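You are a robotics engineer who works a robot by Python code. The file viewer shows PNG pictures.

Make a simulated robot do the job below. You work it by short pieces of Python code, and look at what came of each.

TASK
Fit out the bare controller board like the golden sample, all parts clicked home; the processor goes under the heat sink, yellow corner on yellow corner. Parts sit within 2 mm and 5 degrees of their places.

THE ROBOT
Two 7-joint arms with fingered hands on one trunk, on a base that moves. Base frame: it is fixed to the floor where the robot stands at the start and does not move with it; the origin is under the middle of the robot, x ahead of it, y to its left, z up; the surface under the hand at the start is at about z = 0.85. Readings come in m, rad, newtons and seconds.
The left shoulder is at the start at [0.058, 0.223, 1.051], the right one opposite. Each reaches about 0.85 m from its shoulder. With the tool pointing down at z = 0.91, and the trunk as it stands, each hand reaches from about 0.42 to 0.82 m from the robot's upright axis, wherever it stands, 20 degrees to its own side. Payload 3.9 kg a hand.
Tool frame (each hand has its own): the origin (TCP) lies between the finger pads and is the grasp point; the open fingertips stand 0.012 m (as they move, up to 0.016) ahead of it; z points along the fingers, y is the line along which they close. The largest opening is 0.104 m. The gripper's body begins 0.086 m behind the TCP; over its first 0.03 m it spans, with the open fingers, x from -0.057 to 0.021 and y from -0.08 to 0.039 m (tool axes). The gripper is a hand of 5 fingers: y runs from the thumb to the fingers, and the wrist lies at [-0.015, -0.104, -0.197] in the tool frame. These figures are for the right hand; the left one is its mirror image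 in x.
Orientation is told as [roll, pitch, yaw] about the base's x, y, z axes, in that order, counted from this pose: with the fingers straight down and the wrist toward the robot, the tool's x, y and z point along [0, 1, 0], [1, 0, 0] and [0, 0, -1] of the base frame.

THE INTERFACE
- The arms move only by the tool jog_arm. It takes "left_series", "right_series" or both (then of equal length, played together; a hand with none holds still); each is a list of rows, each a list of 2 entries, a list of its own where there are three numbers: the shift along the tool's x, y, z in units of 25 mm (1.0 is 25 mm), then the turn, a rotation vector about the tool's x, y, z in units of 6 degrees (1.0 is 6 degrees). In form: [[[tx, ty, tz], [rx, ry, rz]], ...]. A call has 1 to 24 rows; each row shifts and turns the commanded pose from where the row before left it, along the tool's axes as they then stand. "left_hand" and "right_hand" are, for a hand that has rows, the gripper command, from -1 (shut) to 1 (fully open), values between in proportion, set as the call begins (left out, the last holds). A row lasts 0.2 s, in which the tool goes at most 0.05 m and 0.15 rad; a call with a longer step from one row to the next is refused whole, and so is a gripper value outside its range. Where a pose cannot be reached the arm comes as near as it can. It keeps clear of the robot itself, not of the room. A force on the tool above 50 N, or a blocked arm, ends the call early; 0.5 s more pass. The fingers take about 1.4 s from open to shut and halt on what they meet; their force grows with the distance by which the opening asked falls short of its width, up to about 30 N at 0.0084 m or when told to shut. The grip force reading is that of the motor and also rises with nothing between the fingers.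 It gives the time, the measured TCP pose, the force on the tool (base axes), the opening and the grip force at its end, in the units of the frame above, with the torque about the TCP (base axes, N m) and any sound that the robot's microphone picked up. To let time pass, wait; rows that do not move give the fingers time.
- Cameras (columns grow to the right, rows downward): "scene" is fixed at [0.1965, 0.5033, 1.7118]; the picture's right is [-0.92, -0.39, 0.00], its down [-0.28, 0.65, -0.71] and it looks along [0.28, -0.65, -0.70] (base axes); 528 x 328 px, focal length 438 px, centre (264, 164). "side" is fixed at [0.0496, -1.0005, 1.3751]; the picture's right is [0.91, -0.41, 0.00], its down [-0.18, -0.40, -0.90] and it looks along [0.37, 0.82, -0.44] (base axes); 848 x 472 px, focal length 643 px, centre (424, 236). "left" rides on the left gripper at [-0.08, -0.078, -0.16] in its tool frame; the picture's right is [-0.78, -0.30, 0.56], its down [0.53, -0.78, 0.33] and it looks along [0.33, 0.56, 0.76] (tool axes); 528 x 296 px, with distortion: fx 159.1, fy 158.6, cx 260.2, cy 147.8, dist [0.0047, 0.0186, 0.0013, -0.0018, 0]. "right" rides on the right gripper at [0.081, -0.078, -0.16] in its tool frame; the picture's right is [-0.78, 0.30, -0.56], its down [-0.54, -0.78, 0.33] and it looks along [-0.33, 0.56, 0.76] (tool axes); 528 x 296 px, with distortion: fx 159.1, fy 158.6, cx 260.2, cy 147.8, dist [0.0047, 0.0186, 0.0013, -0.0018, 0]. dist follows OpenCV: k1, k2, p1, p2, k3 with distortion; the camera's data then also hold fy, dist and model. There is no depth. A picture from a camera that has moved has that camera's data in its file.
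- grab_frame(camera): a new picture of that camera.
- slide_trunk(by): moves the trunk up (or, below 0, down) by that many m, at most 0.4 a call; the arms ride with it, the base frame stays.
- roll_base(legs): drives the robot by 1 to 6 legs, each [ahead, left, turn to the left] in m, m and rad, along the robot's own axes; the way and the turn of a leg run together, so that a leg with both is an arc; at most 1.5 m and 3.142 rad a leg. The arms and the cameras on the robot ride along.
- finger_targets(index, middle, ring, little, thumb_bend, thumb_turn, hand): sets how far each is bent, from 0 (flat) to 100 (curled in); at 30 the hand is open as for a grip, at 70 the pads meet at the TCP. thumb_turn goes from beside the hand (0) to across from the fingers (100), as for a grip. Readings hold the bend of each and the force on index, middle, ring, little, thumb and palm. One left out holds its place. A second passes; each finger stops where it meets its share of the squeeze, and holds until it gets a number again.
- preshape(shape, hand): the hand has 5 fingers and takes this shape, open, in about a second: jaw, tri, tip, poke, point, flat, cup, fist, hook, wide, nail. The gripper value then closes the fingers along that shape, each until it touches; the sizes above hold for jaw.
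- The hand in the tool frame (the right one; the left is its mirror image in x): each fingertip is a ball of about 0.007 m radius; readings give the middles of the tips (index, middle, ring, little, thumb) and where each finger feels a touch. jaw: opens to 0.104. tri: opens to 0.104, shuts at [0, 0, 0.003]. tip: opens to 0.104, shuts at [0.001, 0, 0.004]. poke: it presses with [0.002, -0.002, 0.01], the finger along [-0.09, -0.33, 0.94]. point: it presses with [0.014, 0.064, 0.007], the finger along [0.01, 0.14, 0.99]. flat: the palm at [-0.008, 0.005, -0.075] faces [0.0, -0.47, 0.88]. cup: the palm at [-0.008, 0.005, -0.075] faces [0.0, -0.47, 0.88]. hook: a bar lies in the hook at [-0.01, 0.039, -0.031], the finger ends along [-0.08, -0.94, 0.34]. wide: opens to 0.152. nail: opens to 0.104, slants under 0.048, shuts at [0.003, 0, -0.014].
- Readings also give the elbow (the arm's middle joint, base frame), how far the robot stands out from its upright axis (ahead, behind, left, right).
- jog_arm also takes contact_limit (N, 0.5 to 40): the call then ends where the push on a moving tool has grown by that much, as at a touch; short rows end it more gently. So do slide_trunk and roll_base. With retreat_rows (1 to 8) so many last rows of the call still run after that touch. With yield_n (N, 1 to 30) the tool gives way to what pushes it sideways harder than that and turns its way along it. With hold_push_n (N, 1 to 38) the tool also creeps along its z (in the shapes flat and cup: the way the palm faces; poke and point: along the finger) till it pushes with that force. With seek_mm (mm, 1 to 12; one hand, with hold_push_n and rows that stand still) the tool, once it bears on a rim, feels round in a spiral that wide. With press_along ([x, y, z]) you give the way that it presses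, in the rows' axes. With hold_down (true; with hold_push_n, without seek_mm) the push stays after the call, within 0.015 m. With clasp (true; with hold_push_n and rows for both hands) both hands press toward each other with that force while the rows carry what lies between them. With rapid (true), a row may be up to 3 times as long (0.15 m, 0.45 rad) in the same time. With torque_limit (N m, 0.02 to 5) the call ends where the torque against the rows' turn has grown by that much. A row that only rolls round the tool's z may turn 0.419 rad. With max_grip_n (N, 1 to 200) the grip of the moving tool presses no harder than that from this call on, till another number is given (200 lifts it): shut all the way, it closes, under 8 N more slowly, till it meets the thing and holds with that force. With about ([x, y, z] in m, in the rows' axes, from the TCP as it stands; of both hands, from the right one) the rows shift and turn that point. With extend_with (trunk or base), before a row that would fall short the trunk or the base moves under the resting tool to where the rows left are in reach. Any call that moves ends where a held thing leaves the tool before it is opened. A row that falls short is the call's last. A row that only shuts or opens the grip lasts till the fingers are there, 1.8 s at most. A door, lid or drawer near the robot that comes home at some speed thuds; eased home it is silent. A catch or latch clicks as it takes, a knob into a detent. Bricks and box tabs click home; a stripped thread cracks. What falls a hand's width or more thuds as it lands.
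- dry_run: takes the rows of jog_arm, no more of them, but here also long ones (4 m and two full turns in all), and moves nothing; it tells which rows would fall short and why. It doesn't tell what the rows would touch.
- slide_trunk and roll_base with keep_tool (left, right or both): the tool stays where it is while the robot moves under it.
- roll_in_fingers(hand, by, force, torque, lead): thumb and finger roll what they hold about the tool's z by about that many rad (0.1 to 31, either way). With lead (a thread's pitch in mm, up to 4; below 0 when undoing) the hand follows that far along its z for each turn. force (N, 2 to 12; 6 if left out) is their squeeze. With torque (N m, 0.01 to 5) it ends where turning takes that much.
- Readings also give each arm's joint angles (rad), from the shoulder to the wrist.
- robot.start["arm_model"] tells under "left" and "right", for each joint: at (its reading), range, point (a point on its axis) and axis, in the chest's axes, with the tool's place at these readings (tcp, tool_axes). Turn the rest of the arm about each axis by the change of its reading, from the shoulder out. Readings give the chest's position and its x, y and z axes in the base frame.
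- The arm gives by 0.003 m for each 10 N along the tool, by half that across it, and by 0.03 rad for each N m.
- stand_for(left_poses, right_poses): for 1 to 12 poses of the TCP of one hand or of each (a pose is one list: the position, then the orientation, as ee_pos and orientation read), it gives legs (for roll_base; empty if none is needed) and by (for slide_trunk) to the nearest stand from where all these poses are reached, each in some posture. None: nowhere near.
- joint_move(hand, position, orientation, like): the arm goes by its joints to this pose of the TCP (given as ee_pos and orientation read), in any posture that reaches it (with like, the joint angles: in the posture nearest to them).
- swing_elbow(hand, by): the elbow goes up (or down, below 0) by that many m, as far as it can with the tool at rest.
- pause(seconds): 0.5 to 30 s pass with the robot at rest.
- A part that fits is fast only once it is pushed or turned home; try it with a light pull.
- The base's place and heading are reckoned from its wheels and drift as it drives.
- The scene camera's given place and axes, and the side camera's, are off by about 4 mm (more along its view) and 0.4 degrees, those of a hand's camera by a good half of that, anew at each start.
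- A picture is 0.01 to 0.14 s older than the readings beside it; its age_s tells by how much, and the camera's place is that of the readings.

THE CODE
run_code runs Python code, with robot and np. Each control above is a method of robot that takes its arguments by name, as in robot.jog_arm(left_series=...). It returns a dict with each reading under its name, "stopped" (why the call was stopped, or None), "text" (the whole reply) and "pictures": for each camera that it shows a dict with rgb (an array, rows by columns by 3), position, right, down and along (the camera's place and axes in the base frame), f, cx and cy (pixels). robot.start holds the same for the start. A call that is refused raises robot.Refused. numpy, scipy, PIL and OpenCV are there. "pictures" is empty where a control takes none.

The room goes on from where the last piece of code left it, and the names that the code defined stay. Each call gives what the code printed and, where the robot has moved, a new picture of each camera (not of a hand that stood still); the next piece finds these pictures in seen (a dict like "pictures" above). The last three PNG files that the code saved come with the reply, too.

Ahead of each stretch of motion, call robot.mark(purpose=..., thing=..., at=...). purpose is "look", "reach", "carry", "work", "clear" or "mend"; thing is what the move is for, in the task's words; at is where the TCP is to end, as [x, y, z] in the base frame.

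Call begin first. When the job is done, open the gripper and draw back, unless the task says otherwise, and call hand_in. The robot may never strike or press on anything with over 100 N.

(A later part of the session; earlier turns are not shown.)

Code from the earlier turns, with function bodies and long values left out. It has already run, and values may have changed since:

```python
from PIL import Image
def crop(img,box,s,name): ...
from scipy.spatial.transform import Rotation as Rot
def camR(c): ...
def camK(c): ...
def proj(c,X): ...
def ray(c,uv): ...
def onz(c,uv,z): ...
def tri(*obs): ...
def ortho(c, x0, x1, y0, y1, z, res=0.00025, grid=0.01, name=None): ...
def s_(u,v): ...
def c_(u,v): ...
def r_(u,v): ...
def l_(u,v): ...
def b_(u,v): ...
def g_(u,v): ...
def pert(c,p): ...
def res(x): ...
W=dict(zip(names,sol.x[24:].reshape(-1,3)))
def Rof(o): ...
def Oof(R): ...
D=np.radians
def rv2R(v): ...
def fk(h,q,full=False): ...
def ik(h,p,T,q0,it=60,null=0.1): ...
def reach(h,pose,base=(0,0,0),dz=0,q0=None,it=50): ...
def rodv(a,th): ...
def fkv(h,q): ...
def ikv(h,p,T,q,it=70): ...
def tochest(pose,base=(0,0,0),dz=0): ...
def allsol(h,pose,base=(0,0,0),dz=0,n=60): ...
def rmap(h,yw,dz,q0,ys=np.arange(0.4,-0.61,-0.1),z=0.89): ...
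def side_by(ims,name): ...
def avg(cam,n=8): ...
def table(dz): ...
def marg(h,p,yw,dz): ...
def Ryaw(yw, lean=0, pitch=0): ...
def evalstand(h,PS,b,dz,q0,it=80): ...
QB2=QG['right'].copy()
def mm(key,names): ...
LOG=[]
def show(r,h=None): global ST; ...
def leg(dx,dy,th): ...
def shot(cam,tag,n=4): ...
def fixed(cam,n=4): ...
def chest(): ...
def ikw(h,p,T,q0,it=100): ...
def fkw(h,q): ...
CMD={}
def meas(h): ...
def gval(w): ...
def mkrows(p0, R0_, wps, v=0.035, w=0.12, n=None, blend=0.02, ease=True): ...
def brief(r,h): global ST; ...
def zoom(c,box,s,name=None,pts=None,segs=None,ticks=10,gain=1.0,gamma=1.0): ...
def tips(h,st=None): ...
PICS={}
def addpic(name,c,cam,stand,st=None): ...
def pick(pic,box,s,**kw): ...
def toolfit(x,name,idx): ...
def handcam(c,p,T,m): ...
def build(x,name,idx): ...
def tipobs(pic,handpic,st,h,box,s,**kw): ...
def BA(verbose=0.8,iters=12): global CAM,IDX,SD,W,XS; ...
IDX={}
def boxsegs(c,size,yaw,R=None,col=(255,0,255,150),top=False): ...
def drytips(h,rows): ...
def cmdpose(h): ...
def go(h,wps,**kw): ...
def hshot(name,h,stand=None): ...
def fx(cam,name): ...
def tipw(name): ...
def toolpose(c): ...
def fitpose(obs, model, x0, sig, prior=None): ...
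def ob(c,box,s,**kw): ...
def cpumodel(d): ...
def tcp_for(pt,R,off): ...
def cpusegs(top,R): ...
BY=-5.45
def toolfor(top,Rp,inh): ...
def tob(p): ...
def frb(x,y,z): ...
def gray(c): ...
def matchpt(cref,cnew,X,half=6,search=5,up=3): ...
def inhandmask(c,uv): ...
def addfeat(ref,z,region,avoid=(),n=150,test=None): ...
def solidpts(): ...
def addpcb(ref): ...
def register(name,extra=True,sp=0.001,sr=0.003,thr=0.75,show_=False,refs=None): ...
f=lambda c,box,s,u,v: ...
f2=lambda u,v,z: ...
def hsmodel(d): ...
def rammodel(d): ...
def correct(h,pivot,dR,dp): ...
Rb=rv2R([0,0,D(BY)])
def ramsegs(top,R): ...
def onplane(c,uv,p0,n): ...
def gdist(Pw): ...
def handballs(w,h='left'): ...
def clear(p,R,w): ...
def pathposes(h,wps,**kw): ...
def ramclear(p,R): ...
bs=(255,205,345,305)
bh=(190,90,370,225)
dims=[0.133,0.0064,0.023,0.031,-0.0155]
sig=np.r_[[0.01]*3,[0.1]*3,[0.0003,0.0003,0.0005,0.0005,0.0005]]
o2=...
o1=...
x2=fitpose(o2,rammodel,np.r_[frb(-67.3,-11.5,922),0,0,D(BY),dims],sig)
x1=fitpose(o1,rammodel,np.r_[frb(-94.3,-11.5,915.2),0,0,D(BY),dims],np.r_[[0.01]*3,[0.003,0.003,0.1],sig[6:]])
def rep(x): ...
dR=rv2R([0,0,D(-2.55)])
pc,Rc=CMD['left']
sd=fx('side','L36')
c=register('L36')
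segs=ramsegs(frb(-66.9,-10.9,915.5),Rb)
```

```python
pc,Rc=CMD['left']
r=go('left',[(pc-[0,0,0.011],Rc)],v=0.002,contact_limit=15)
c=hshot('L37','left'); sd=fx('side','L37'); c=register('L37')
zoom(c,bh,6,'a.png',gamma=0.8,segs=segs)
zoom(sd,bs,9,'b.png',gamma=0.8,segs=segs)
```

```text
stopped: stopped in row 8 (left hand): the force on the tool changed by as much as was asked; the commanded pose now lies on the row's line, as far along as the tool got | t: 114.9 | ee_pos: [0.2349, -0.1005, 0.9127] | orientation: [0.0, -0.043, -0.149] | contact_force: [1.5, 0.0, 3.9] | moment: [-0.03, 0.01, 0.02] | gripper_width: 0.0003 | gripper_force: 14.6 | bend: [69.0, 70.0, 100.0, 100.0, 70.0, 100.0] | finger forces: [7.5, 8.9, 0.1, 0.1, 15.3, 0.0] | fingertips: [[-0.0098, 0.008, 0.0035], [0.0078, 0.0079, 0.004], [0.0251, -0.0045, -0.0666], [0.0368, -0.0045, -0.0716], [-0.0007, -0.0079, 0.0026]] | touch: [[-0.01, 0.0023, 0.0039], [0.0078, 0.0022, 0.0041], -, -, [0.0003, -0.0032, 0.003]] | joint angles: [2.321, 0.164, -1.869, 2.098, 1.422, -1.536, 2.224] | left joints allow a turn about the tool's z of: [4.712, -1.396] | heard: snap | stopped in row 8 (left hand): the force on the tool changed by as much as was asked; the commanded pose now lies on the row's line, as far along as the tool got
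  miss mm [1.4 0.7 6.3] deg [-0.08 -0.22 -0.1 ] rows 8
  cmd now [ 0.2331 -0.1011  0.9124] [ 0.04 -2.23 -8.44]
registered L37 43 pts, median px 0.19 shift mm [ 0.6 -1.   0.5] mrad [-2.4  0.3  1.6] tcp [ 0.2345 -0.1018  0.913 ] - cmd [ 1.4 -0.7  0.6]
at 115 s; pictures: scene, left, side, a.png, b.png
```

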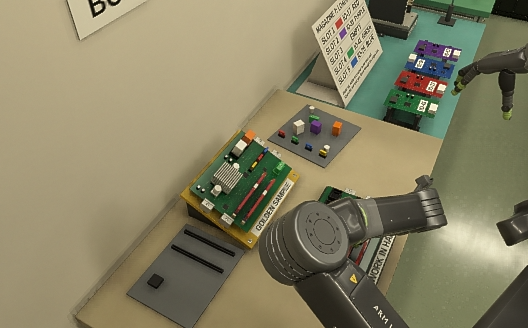

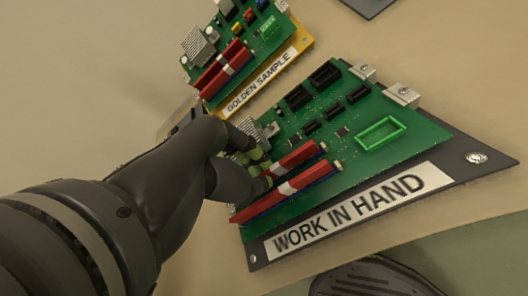

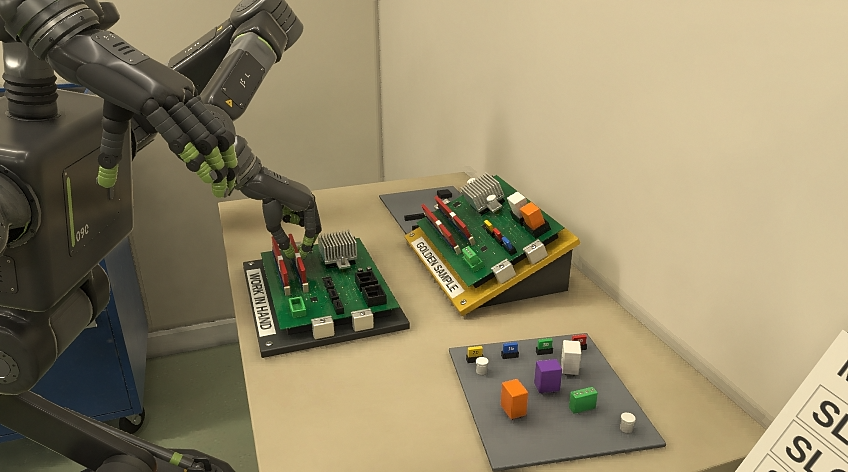

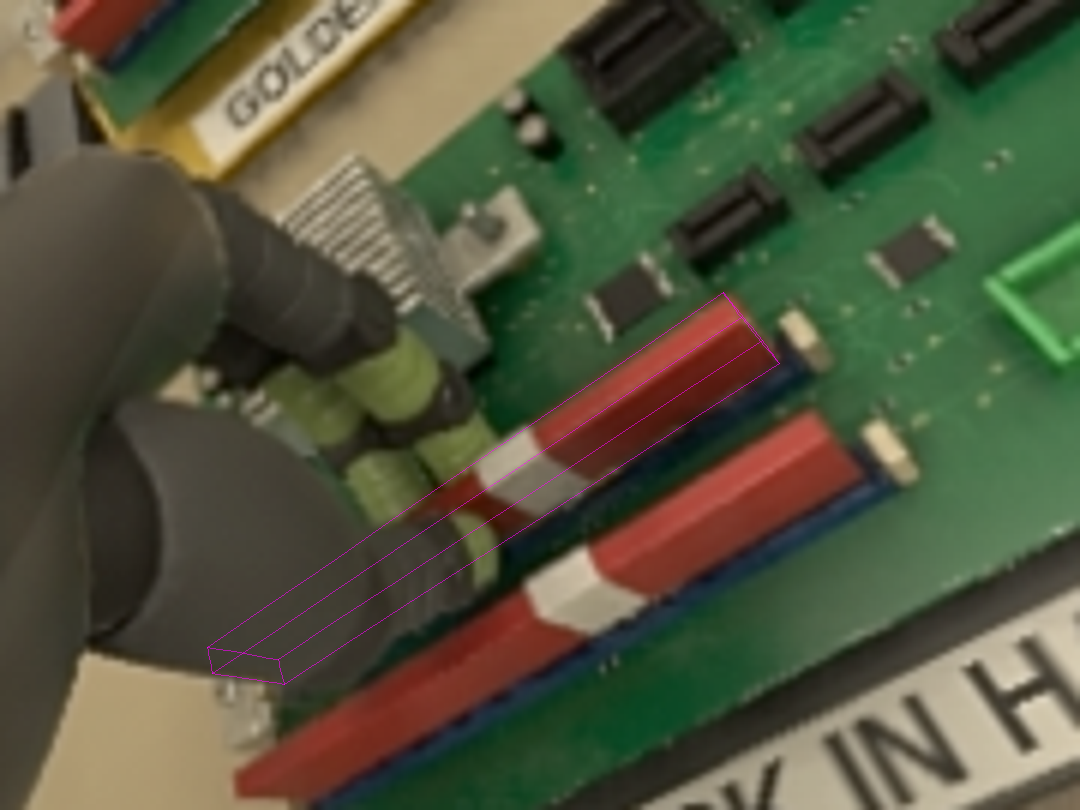

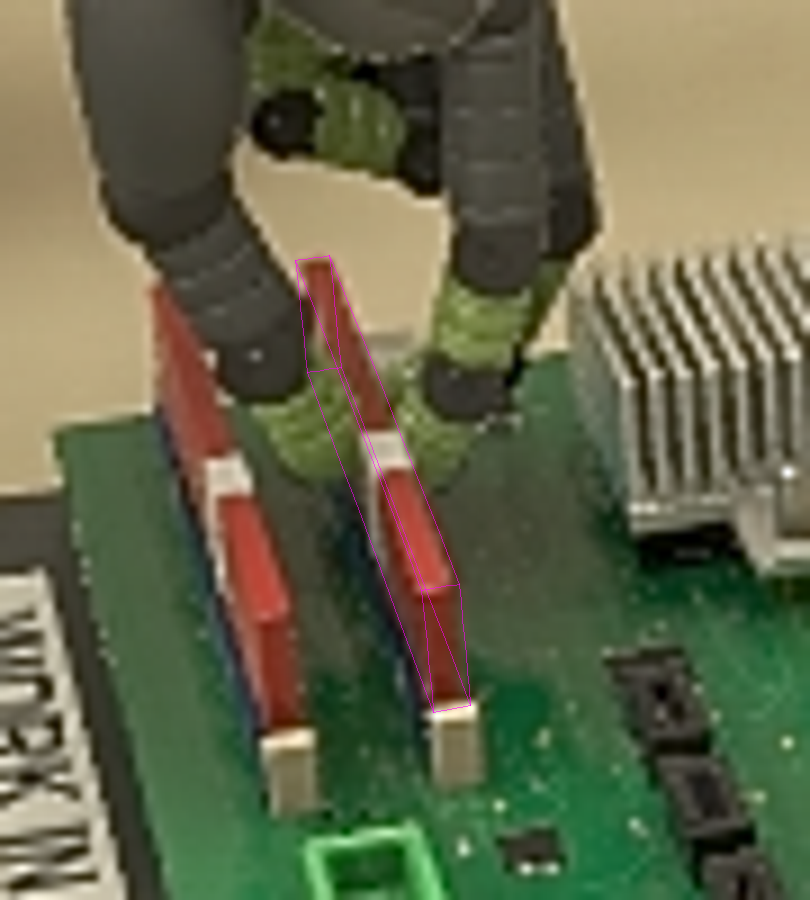

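```python
pc,Rc=CMD['left']
robot.mark(purpose='work',thing='second RAM module (light pull)',at=(pc+[0,0,0.002]).tolist())
r=go('left',[(pc+[0.0005,0,0.0035],Rc)],n=3,still=2)
sd=avg('side',4); zoom({**fx('side','L37'),'rgb':sd['rgb']},bs,9,'b.png',gamma=0.8,segs=segs)
```

```text
stopped: None | t: 116.0 | ee_pos: [0.2337, -0.1019, 0.9136] | orientation: [0.002, -0.039, -0.147] | contact_force: [0.6, 0.5, -5.3] | mean force: [0.23, 0.37, -4.3] | moment: [0.01, 0.01, -0.04] | gripper_width: 0.0003 | gripper_force: 15.1 | bend: [69.0, 70.0, 100.0, 100.0, 70.0, 100.0] | finger forces: [7.0, 6.7, 0.0, 0.1, 13.7, 0.0] | fingertips: [[-0.0084, 0.0084, 0.0043], [0.0092, 0.0067, 0.0043], [0.0251, -0.0045, -0.0666], [0.0368, -0.0045, -0.0716], [-0.0007, -0.0079, 0.0026]] | touch: [[-0.009, 0.0032, 0.0042], [0.0086, 0.0021, 0.004], -, -, [-0.0001, -0.0035, 0.0038]] | joint angles: [2.323, 0.166, -1.868, 2.094, 1.429, -1.538, 2.218] | left joints allow a turn about the tool's z of: [4.712, -1.571]
  miss mm [ 0.1 -0.8 -2.3] deg [ 0.07 -0.02  0.02] rows 5
at 116 s; pictures: scene, side, b.png
```

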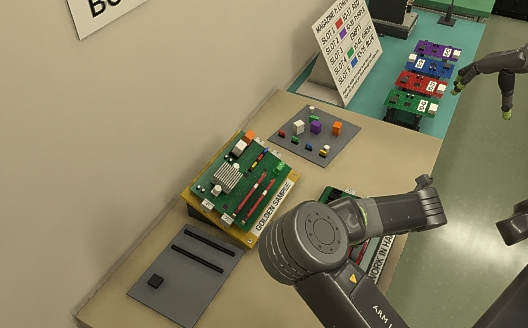

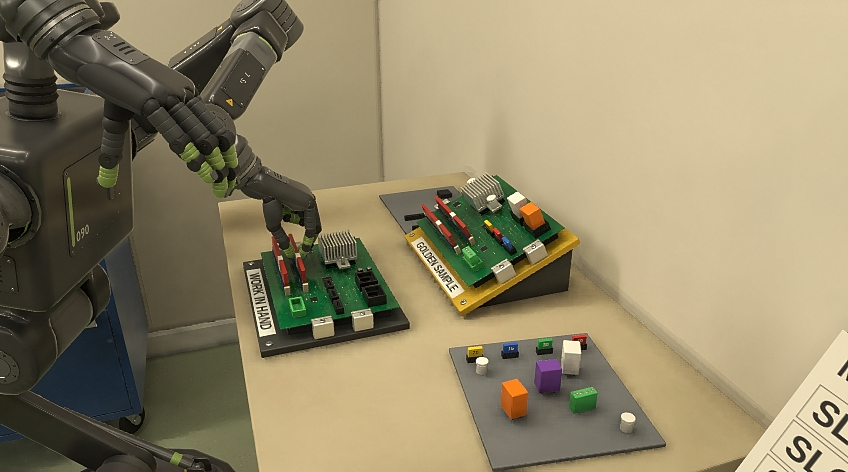

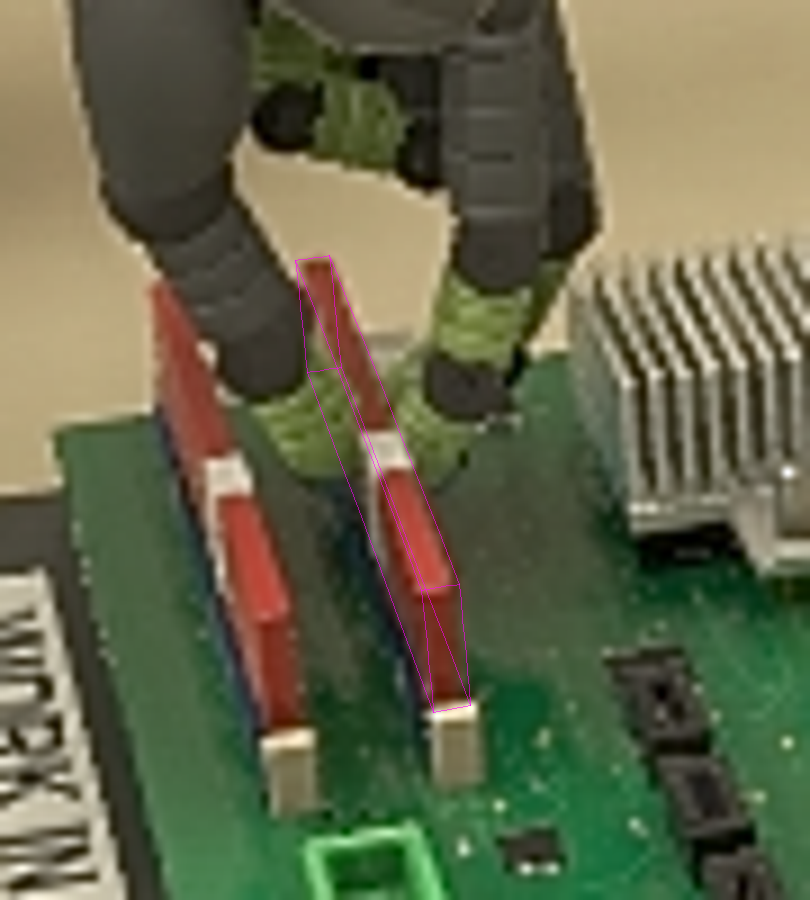

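```python
sd={**CAM['side'],'rgb':avg('side',10)['rgb']}; sc={**CAM['scene'],'rgb':avg('scene',10)['rgb']}
zoom(sd,(450,325,650,445),6,'a.png',gamma=0.9)
zoom(sd,(440,170,570,290),8,'b.png',gamma=0.9)
side_by([zoom(sc,(265,100,365,172),8),zoom(sc,(205,120,305,210),7)],'c.png') if 'side_by' in globals() else None
```

```text
at 116 s; pictures: a.png, b.png, c.png
```

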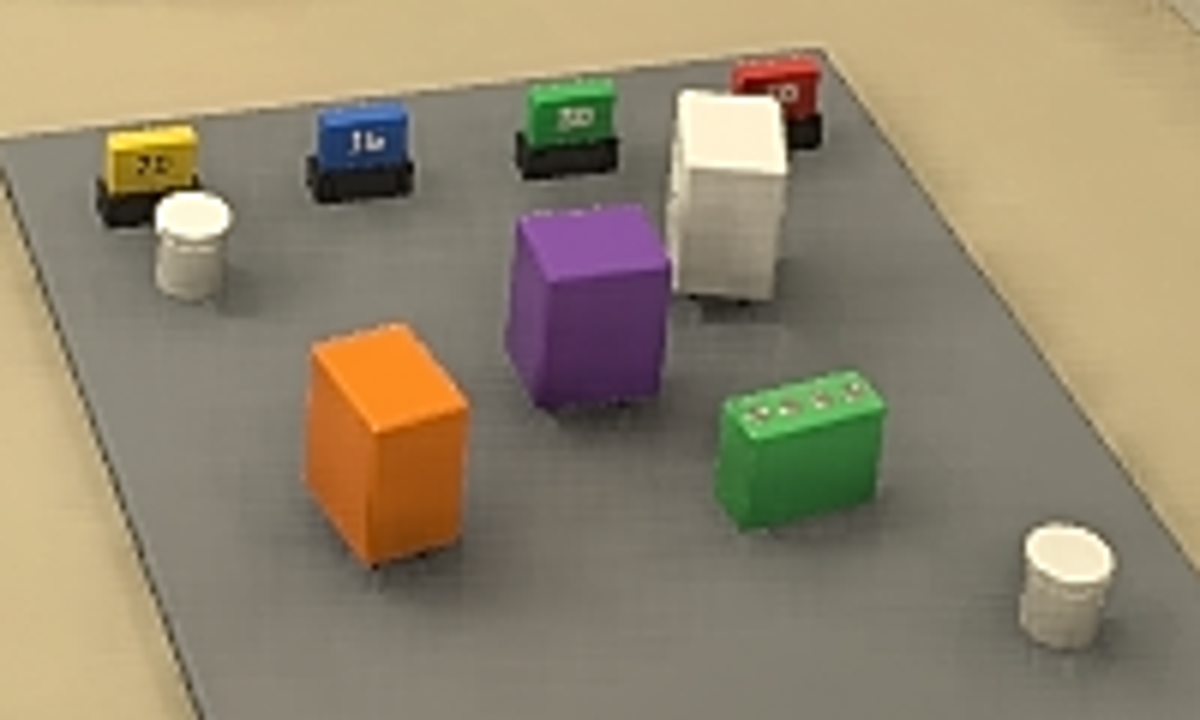

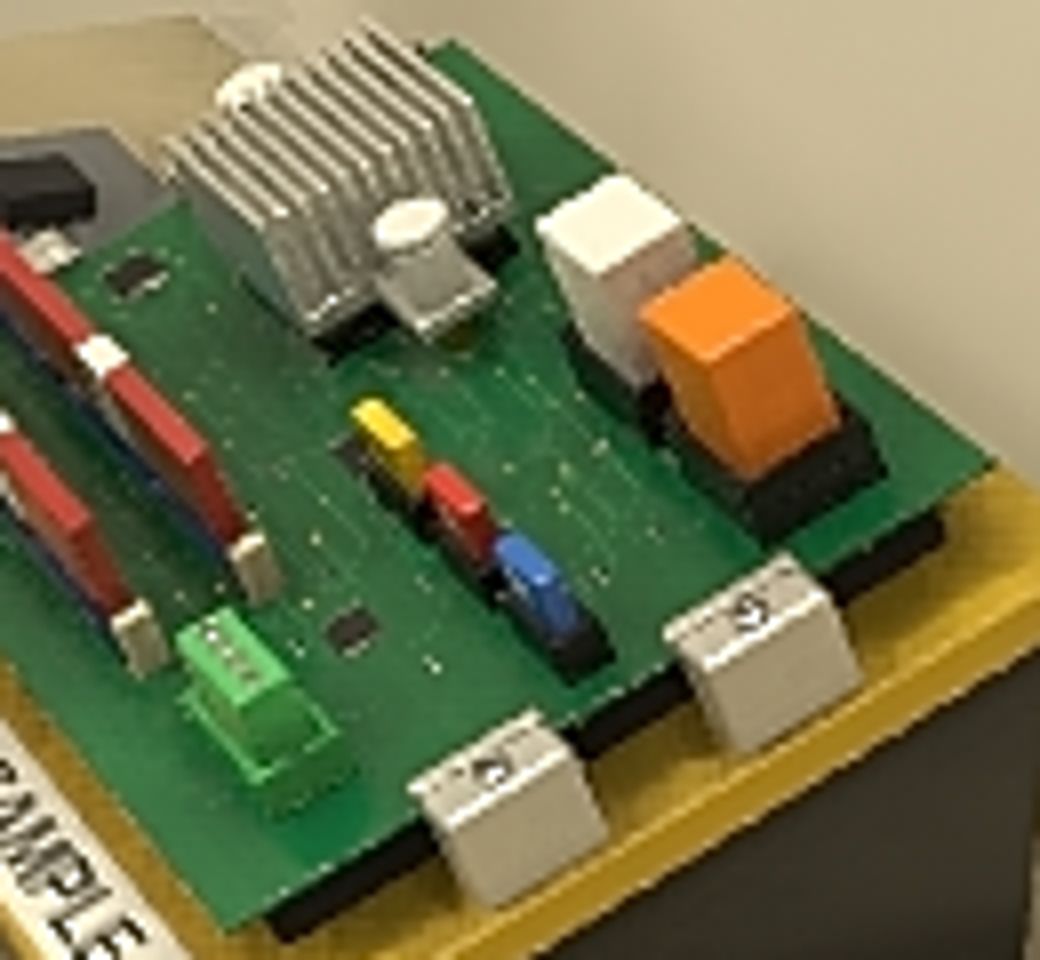

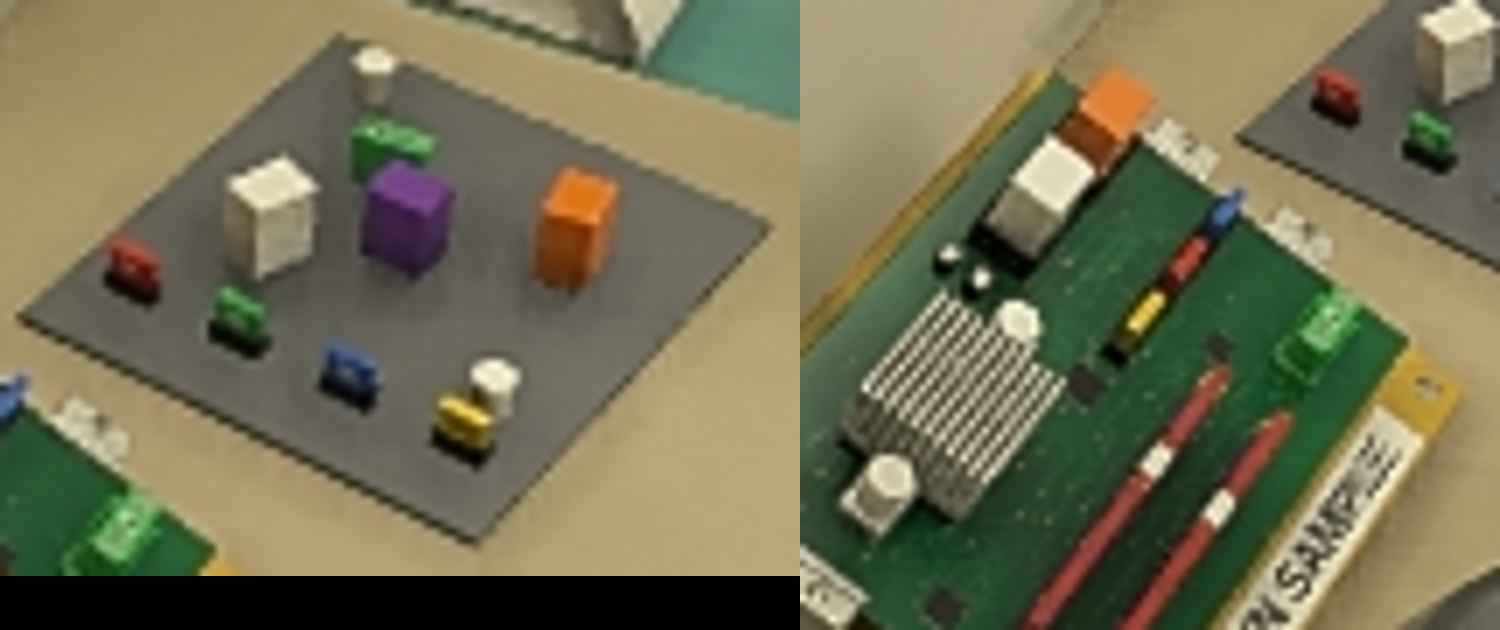

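```python
print(robot.start['stands out'])
print(sorted({tuple(l['stands out']) for l in LOG if 'stands out' in l})[:6])
print(min(l['stands out'][0] for l in LOG if 'stands out' in l),min(l['stands out'][2] for l in LOG if 'stands out' in l),min(l['stands out'][3] for l in LOG if 'stands out' in l))
c=hshot('R2','right')
zoom(c,(0,0,528,296),3,'a.png',gamma=0.8,pts={k:W[k] for k in['nut1','nut2','white','orange','plug','fY','fR','tr1','tr3','scrNR']})
Image.fromarray(robot.start['pictures']['scene']['rgb']).resize((1056,656),Image.BICUBIC).save('b.png')
Image.fromarray(robot.start['pictures']['side']['rgb']).save('c.png')
```

```text
[0.607, 0.424, 0.347, 0.561]
[(0.461, 0.425, 0.304, 0.561), (0.462, 0.424, 0.303, 0.561), (0.462, 0.424, 0.304, 0.561), (0.462, 0.424, 0.305, 0.561), (0.462, 0.424, 0.316, 0.561), (0.462, 0.424, 0.328, 0.561)]
0.461 0.303 0.559
at 116 s; pictures: a.png, b.png, c.png
```

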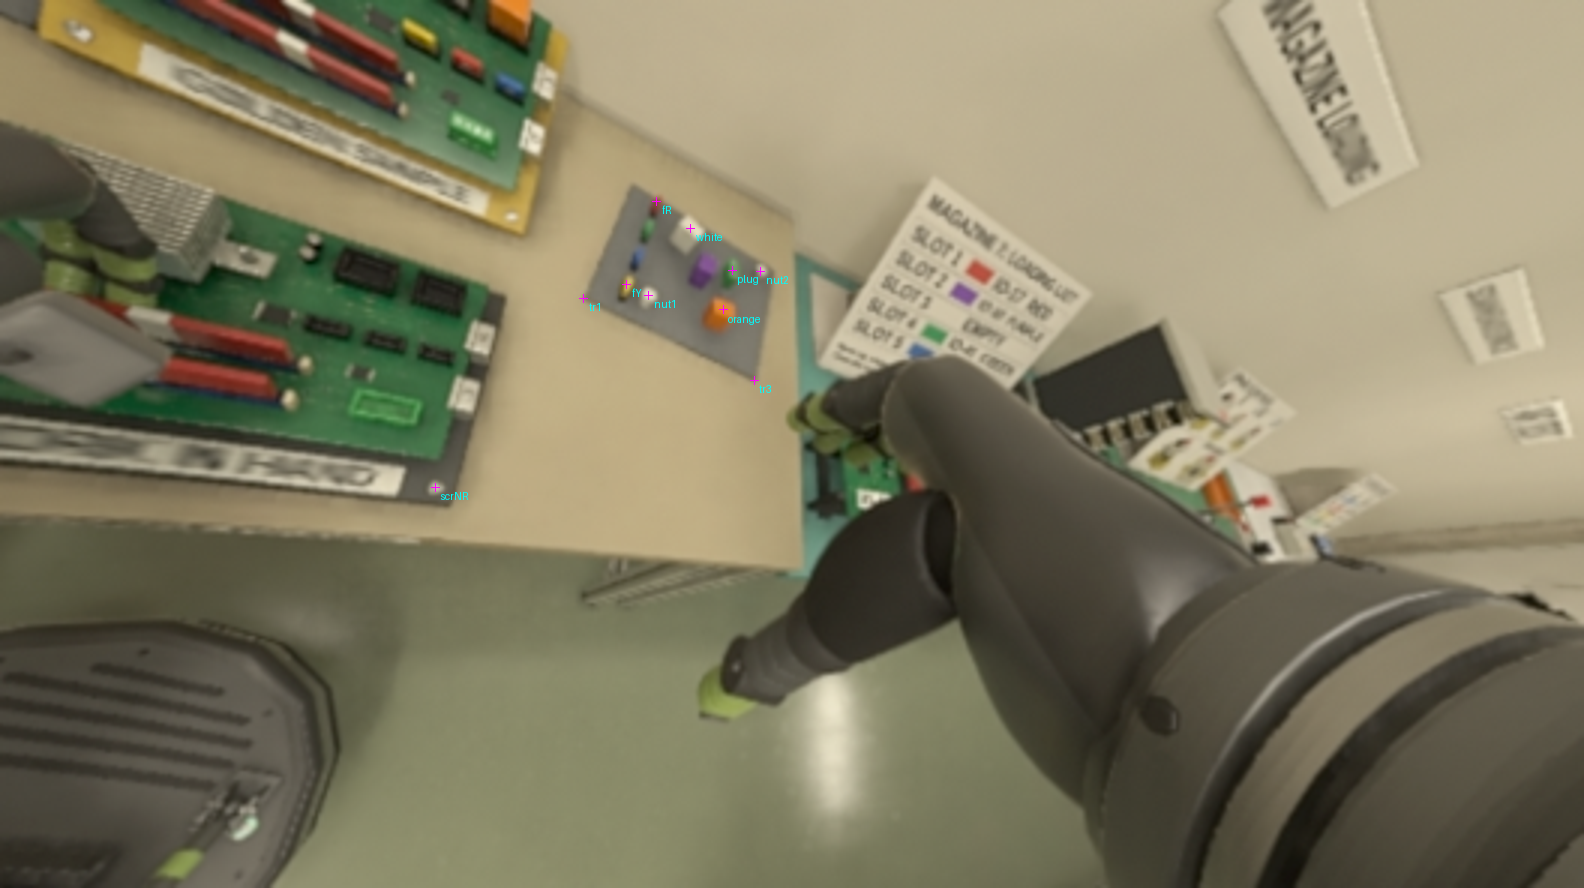

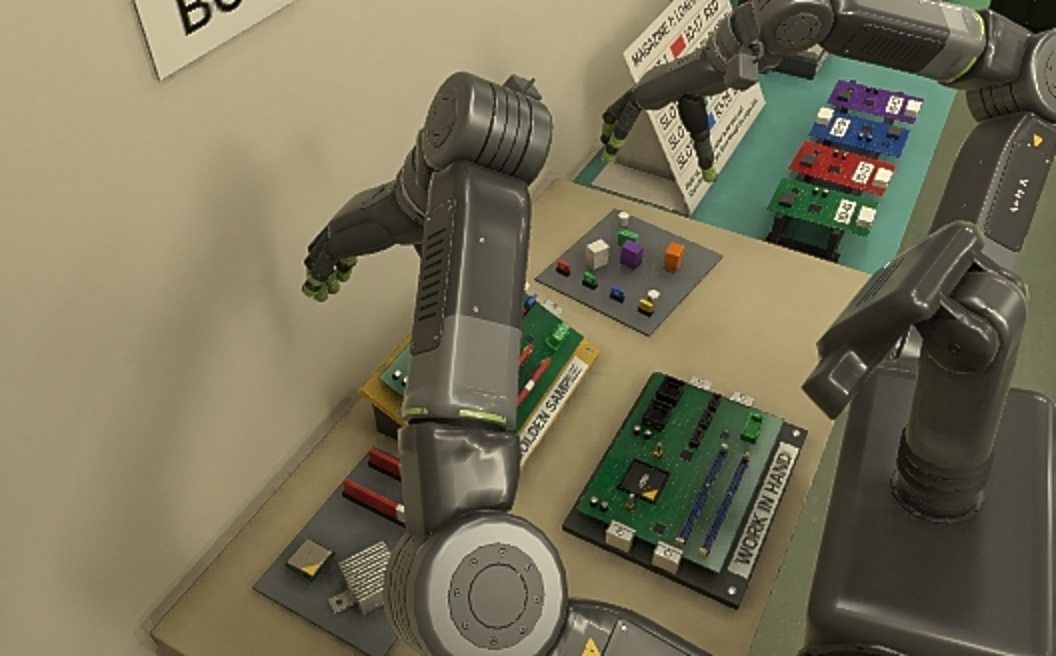

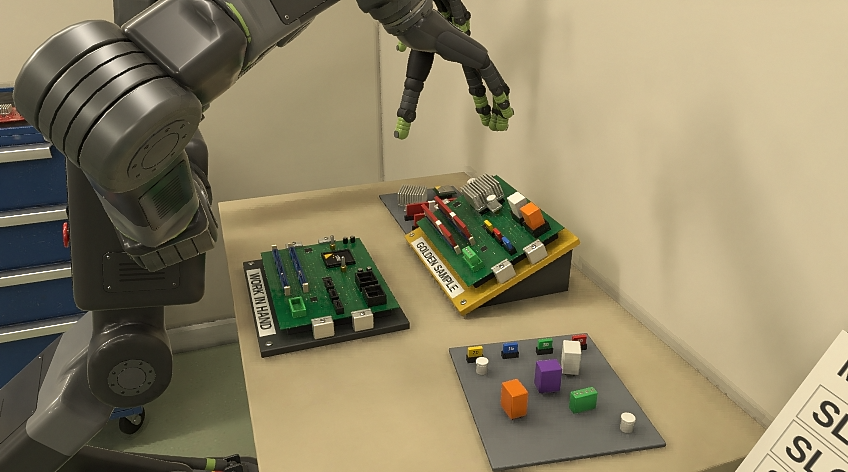

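```python
for uv in [(585,600),(620,606),(612,570)]: print('foot',onz(c,np.array(uv)/3,0.0))
bx,by,bt=ST['robot x, y, heading']; Q=rv2R([0,0,bt])
for uv in [(0,630),(150,620),(215,622),(300,655),(330,690),(340,750),(315,830),(275,885)]:
    print(uv,[np.round((Q.T@(onz(c,np.array(uv)/3,z)-[bx,by,0]))[:2],3).tolist() for z in(0.05,0.15,0.25)])
print('table corner',onz(c,np.array([802,570])/3,0.851),onz(c,np.array([0,515])/3,0.851),onz(c,np.array([795,220])/3,0.851))
def P_(k,dz): return W[k]+[0,0,dz]
PS=[(P_('nut1',-0.003),Ryaw(-10)),(P_('nut2',-0.003),Ryaw(0)),(P_('fY',-0.003),Ryaw(75)),(P_('fB',-0.003),Ryaw(75)),(P_('fR',-0.003),Ryaw(75)),(P_('plug',-0.003),Ryaw(85)),(P_('white',-0.005),Ryaw(-33)),(P_('orange',-0.005),Ryaw(-1)),
(frb(0,41,910),Ryaw(BY)),(frb(0,-41,910),Ryaw(BY)),(frb(-32.5,-86,900),Ryaw(BY)),(frb(-32.5,-150,900),Ryaw(BY)),(frb(-87.7,-131.5,902),Ryaw(BY)),(frb(22,-95,917),Ryaw(BY)),(frb(22,-140,917),Ryaw(BY)),(frb(0,41,960),Ryaw(BY)),(frb(-87.7,-131.5,950),Ryaw(BY))]
res=[]
for x in(-0.27,-0.23,-0.19):
  for y in(-0.38,-0.33,-0.28,-0.23):
    for th in(10,20,30):
        m,q,pts=evalstand('right',PS,(x,y,th),0,QB2); lg=rv2R([0,0,D(-th)])@(onz(c,np.array([585,600])/3,0)-[x,y,0])
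        res.append((round(m.min(),2),x,y,th,int(m.argmin()),np.round(lg[:2],2).tolist()))
for a in sorted(res,reverse=True)[:16]: print(a)
```

```text
foot [ 0.1123 -0.5758  0.    ]
foot [ 0.0914 -0.6625  0.    ]
foot [ 0.1832 -0.64    0.    ]
(0, 630) [[0.198, 0.217], [0.207, 0.18], [0.216, 0.144]]
(150, 620) [[0.245, 0.113], [0.25, 0.085], [0.255, 0.057]]
(215, 622) [[0.264, 0.05], [0.268, 0.027], [0.271, 0.004]]
(300, 655) [[0.253, -0.077], [0.258, -0.09], [0.262, -0.103]]
(330, 690) [[0.219, -0.151], [0.226, -0.158], [0.233, -0.165]]
(340, 750) [[0.146, -0.224], [0.159, -0.226], [0.172, -0.227]]
(315, 830) [[0.048, -0.268], [0.069, -0.266], [0.089, -0.264]]
(275, 885) [[-0.014, -0.269], [0.011, -0.267], [0.037, -0.265]]
table corner [ 0.0747 -0.6202  0.851 ] [ 0.1292 -0.0821  0.851 ] [ 0.6424 -0.6862  0.851 ]
(np.float64(0.37), -0.23, -0.38, 30, 15, [0.2, -0.34])
(np.float64(0.29), -0.19, -0.33, 20, 15, [0.2, -0.33])
(np.float64(0.29), -0.23, -0.33, 30, 12, [0.17, -0.38])
(np.float64(0.26), -0.19, -0.38, 30, 7, [0.16, -0.32])
(np.float64(0.26), -0.23, -0.33, 20, 4, [0.24, -0.35])
(np.float64(0.24), -0.19, -0.28, 10, 15, [0.25, -0.34])
(np.float64(0.22), -0.19, -0.33, 30, 12, [0.14, -0.36])
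(np.float64(0.2), -0.19, -0.28, 20, 12, [0.18, -0.38])
(np.float64(0.19), -0.19, -0.23, 10, 12, [0.24, -0.39])
(np.float64(0.19), -0.23, -0.28, 20, 4, [0.22, -0.39])
(np.float64(0.14), -0.23, -0.28, 30, 12, [0.15, -0.43])
(np.float64(0.13), -0.19, -0.38, 20, 15, [0.22, -0.29])
(np.float64(0.11), -0.23, -0.38, 20, 15, [0.25, -0.3])
(np.float64(0.1), -0.27, -0.38, 30, 4, [0.23, -0.36])
(np.float64(0.07), -0.19, -0.28, 30, 12, [0.11, -0.41])
(np.float64(0.07), -0.19, -0.33, 10, 15, [0.26, -0.29])
at 116 s; pictures: none, as the robot has not moved
```

```python
B_=(-0.23,-0.38,30)
d=Q.T@np.array([B_[0]-bx,B_[1]-by,0]); th=D(B_[2])-bt; LG=leg(d[0],d[1],th); print(LG)
outl=np.array([(0.27,0),(0.26,-0.09),(0.16,-0.23),(0.05,-0.28),(-0.3,-0.303),(-0.424,-0.2),(-0.424,0.2),(-0.3,0.303),(0.05,0.28),(0.16,0.23),(0.26,0.09),(0.27,0)])
segs=[]; pos=np.array([bx,by]); a=bt; N=40
for i in range(N+1):
    if i%10==0:
        R=rv2R([0,0,a])[:2,:2]; o=pos+outl@R.T; print(i,pos,np.degrees(a),'min x',o[:,0].min(),'min y',o[:,1].min())
        segs+=[(np.r_[o[j],0.0],np.r_[o[j+1],0.0]) for j in range(len(o)-1)]
    pos=pos+rv2R([0,0,a+LG[2]/N/2])[:2,:2]@np.array(LG[:2])/N; a+=LG[2]/N
zoom(sc,(264,0,528,328),3,'a.png',segs=segs)
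for uv in [(528,0),(528,164),(528,328),(500,15)]: print(uv,onz(sc,np.array(uv,float),0))
# park pose of the left arm
for ah,lf,z,yw in [(0.30,0.30,1.03,0),(0.33,0.33,1.03,-20),(0.36,0.36,1.03,-10),(0.36,0.30,1.05,-10)]:
    p=np.r_[np.array([bx,by])+Q[:2,:2]@[ah,lf],z]; q,e,m=ikw('left',p,Ryaw(yw),ST['left_joint angles']); print(p,yw,np.round(q,2),round(e,4),round(m,2),fkw('left',q)[2][3])
```

```text
[-0.10996261541163281, -0.4898917270946187, 1.005598775598299]
0 [-0.1344  0.0916] -27.61656572530568 min x -0.6028039547364403 min y -0.18636436444598425
10 [-0.2027 -0.0133] -13.212424293979247 min x -0.6611941910948036 min y -0.2973341668136649
20 [-0.2428 -0.1319] 1.1917171373471722 min x -0.6708320380254547 min y -0.44110307717077096
30 [-0.2521 -0.2568] 15.595858568673593 min x -0.7142172044786808 min y -0.6292763615794308
40 [-0.23 -0.38] 30.000000000000025 min x -0.69719728878962 min y -0.7924181167305189
(528, 0) [-0.5391 -4.0151  0.    ]
(528, 164) [-0.503  -1.6868 -0.    ]
(528, 328) [-0.4869 -0.6492  0.    ]
(500, 15) [-0.311  -3.5961  0.    ]
[0.2705 0.2184 1.03  ] 0 [ 2.68  1.35 -1.61  2.51  1.75 -1.94  1.56] 0.0071 0.0 [0.2167 0.5141 1.1243]
[0.311 0.231 1.03 ] -20 [ 2.33  1.54 -1.34  2.41  1.66 -1.76  0.98] 0.0 0.11 [0.1936 0.5396 1.0709]
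[0.3515 0.2437 1.03  ] -10 [ 2.38  1.51 -1.47  2.32  1.52 -1.79  1.04] 0.0 0.2 [0.2008 0.5346 1.0759]
[0.3237 0.1905 1.05  ] -10 [ 2.57  1.3  -1.62  2.34  1.62 -1.8   1.27] 0.0 0.18 [0.23   0.5022 1.1278]
at 116 s; pictures: a.png
```

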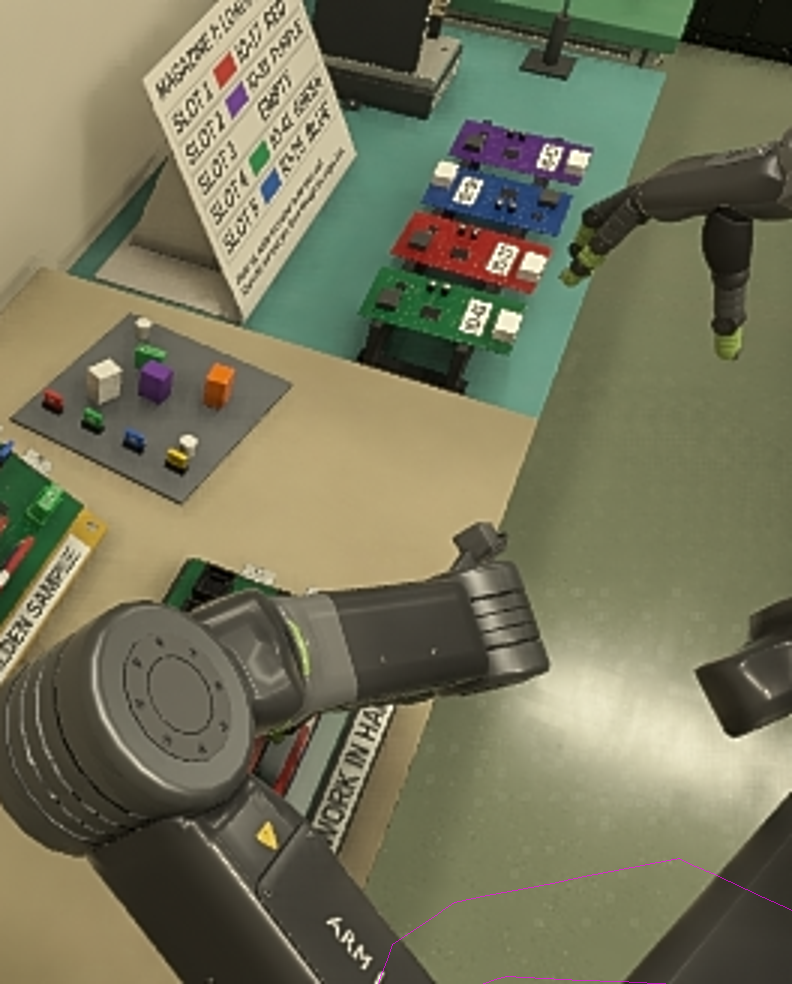

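```python
pc,Rc=CMD['left']
park=np.array([0.363,0.137,1.0])
robot.mark(purpose='clear',thing='second RAM module',at=park.tolist())
wps=[(pc+[0.001,0,0.035],Rc),(pc+[0.02,0.04,0.075],Ryaw(-10)),(park,Ryaw(-15))]
go('left',wps,v=0.04,dry=True)
r=go('left',[(pc+[0,0,-0.001],Rc)],n=2,grip=gval(0.009),still=1)
```

```text
every row is in reach
left fingertips at the last pose, as now bent (base frame): [[0.368, 0.126, 0.996], [0.372, 0.144, 0.996], [0.366, 0.162, 1.066], [0.368, 0.174, 1.071], [0.355, 0.139, 0.997]]
stopped: None | t: 118.8 | ee_pos: [0.2336, -0.1018, 0.9132] | orientation: [0.002, -0.04, -0.147] | contact_force: [0.5, 0.2, 0.5] | moment: [-0.03, -0.02, 0.01] | gripper_width: 0.0113 | gripper_force: 0.1 | bend: [66.0, 66.0, 96.0, 97.0, 65.0, 100.0] | finger forces: [0.0, 0.1, 0.0, 0.1, 0.3, 0.1] | fingertips: [[-0.0078, 0.0113, 0.0046], [0.0091, 0.0123, 0.0039], [0.0248, -0.0064, -0.057], [0.0366, -0.008, -0.0631], [0.0002, -0.0137, 0.002]] | joint angles: [2.321, 0.164, -1.868, 2.096, 1.426, -1.538, 2.22] | left joints allow a turn about the tool's z of: [4.712, -1.396]
  miss mm [ 0.  -0.7 -1.7] deg [ 0.07 -0.08  0.02] rows 3
at 119 s; pictures: scene, left, side
```

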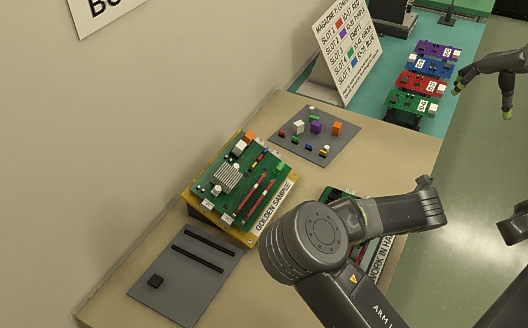

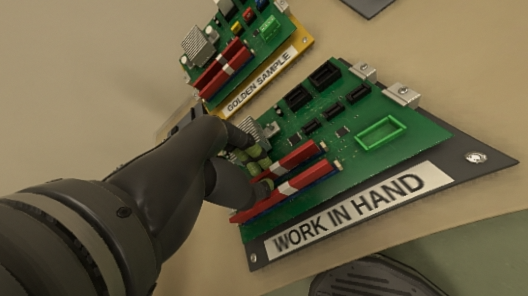

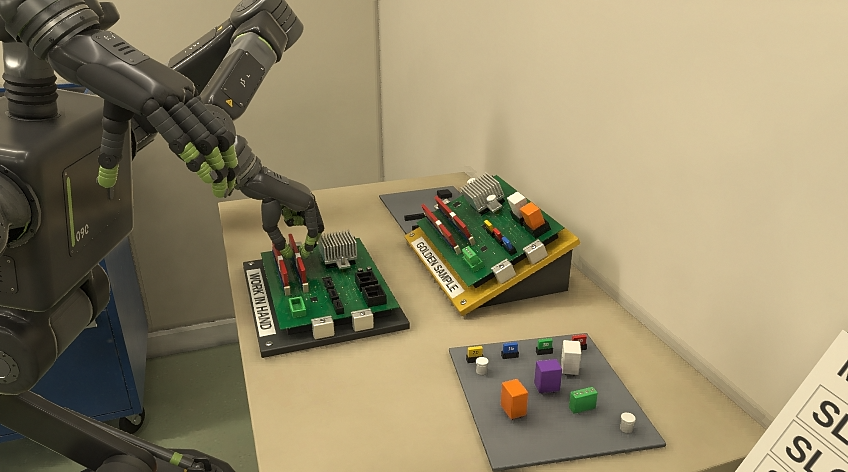

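```python
r=go('left',wps,v=0.04)
c=hshot('L38','left')
CAMA=dict(side=CAM['side'],scene=CAM['scene']); 
robot.mark(purpose='reach',thing='parts on the right tray',at=[0.268,-0.469,1.157])
r=robot.roll_base(legs=[LG]); show(r)
```

```text
stopped: None | t: 122.2 | ee_pos: [0.3635, 0.136, 0.9987] | orientation: [0.001, -0.003, -0.259] | contact_force: [0.9, -0.1, 0.2] | moment: [0.0, -0.01, 0.0] | gripper_width: 0.008 | gripper_force: 0.1 | bend: [66.0, 66.0, 95.0, 96.0, 67.0, 100.0] | finger forces: [0.0, 0.1, 0.0, 0.1, 0.0, 0.0] | fingertips: [[-0.0078, 0.0113, 0.0046], [0.0091, 0.0123, 0.0039], [0.0252, -0.0064, -0.0561], [0.037, -0.0081, -0.0624], [0.0003, -0.0132, 0.0023]] | joint angles: [2.492, 1.196, -1.838, 2.297, 1.436, -1.543, 1.285] | left joints allow a turn about the tool's z of: [3.84, -2.094]
  miss mm [ 0.5 -1.  -1.3] deg [ 0.01 -0.18  0.16] rows 11
stopped: None
t: 125.7
left_ee_pos: [-0.0081, 0.0608, 0.9985]
left_orientation: [-0.001, -0.006, 0.752]
left_contact_force: [-1.1, 0.2, 0.5]
left_moment: [0.02, 0.03, 0.0]
left_gripper_width: 0.008
left_gripper_force: 0.0
left_shape: tri
left_bend: [66.0, 66.0, 95.0, 96.0, 67.0, 100.0]
left_finger forces: [0.0, 0.1, 0.0, 0.1, 0.0, 0.0]
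left_fingertips: [[-0.0078, 0.0113, 0.0046], [0.0091, 0.0123, 0.0039], [0.0252, -0.0064, -0.0561], [0.037, -0.0081, -0.0624], [0.0003, -0.0132, 0.0023]]
left_joint angles: [2.491, 1.194, -1.838, 2.295, 1.436, -1.543, 1.285]
left_elbow: [-0.3557, 0.1473, 1.1435]
right_ee_pos: [0.2625, -0.4697, 1.157]
right_orientation: [0.002, 0.001, 0.53]
right_contact_force: [-0.1, 0.0, -0.5]
right_moment: [0.03, 0.02, 0.0]
right_gripper_width: 0.1039
right_gripper_force: 0.1
right_shape: jaw
right_bend: [30.0, 30.0, 30.0, 30.0, 30.0, 97.0]
right_finger forces: [0.0, 0.0, 0.1, 0.0, 0.1, 0.1]
right_fingertips: [[0.006, 0.0577, 0.003], [-0.0116, 0.0588, 0.0044], [-0.0273, 0.0593, 0.0003], [-0.0425, 0.0569, -0.0192], [0.0006, -0.0585, 0.0019]]
right_joint angles: [0.38, 2.217, 0.433, 1.922, 2.101, -1.307, 0.559]
right_elbow: [0.0383, -0.7805, 1.2576]
robot x, y, heading: [-0.232, -0.3869, 0.532]
chest position: [-0.2175, -0.376, 1.0568]
cut short: leg 1
at 126 s; pictures: scene, right, left, side
```

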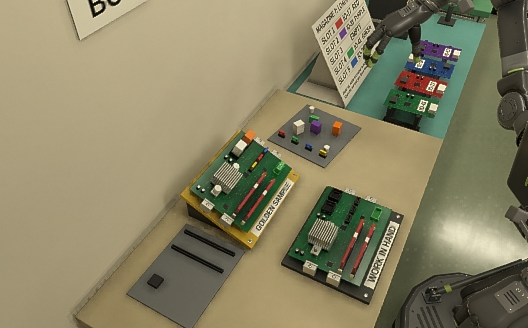

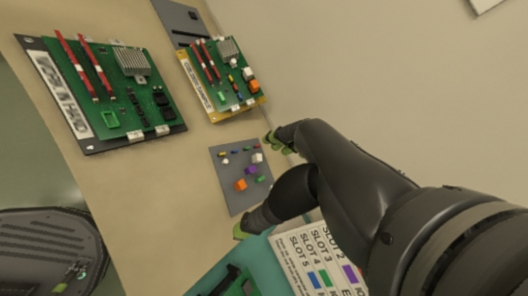

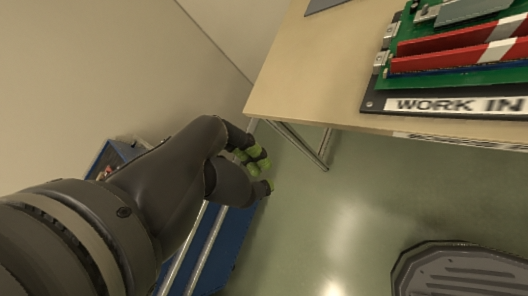

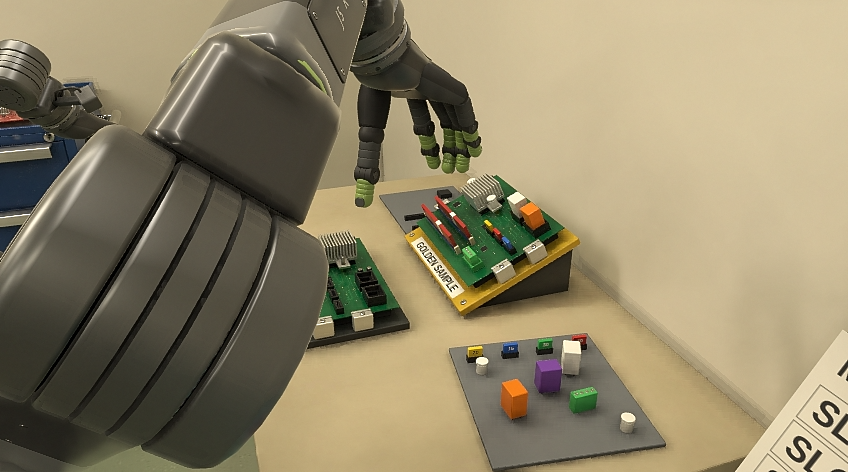

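```python
print([l for l in r['text'].split('\n') if not l.startswith(('left_','right_'))])
STAND=2
IDX['st2']=len(XS); XS=np.r_[XS,0,0,0]
def hshot(name,h):
    c=shot(h,name); addpic(name,c,h,STAND,ST); PICS[name]['cmd']=CMD.get(h); PICS[name]['tipsT']=np.array(ST[h+'_fingertips'])
    PICS[name]['side']=avg('side',4)['rgb']; PICS[name]['scene']=avg('scene',4)['rgb']
    CAM[name]=build(XS,name,IDX); return CAM[name]
CMD.pop('left',None); CMD.pop('right',None)
c=hshot('R3','right'); cl=hshot('L39','left')
zoom(c,(0,0,200,165),6,'a.png',gamma=0.85,pts={k:W[k] for k in['scrNR','scrNL','clampR1','clampR2','postFR','postNR','postFL','postNL','capC','capD','studR','pFL','pFR','pNR','pNL','baseFR','baseNR']})
zoom(c,(170,20,290,220),6,'b.png',gamma=0.85,pts={k:W[k] for k in['nut1','nut2','white','orange','purple','plug','fY','fB','fG','fR','tr1','tr2','tr3','gscrR','gwhite','gorange','gclR1','gclR2','gnutR','glab1','glab2']})
# did anything on the table move?
d=np.abs(PICS['R3']['scene'].astype(float)-PICS['L38']['scene']).mean(2); print('scene diff on tray/golden', d[105:170,268:362].max(), d[130:245,180:300].mean())
```

```text
['t: 125.7', 'trunk travel left (down, up): [-0.175, 0.216]', 'robot x, y, heading: [-0.232, -0.3869, 0.532]', 'stands out: [0.469, 0.424, 0.588, 0.56]', 'chest position: [-0.2175, -0.376, 1.0568]', 'chest axes: [[0.8513, 0.4977, -0.1661], [-0.5046, 0.8633, 0.0004], [0.1436, 0.0834, 0.9861]]', 'cut short: leg 1']
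scene diff on tray/golden 53.666666666666664 2.9419565217391304
at 126 s; pictures: a.png, b.png
```

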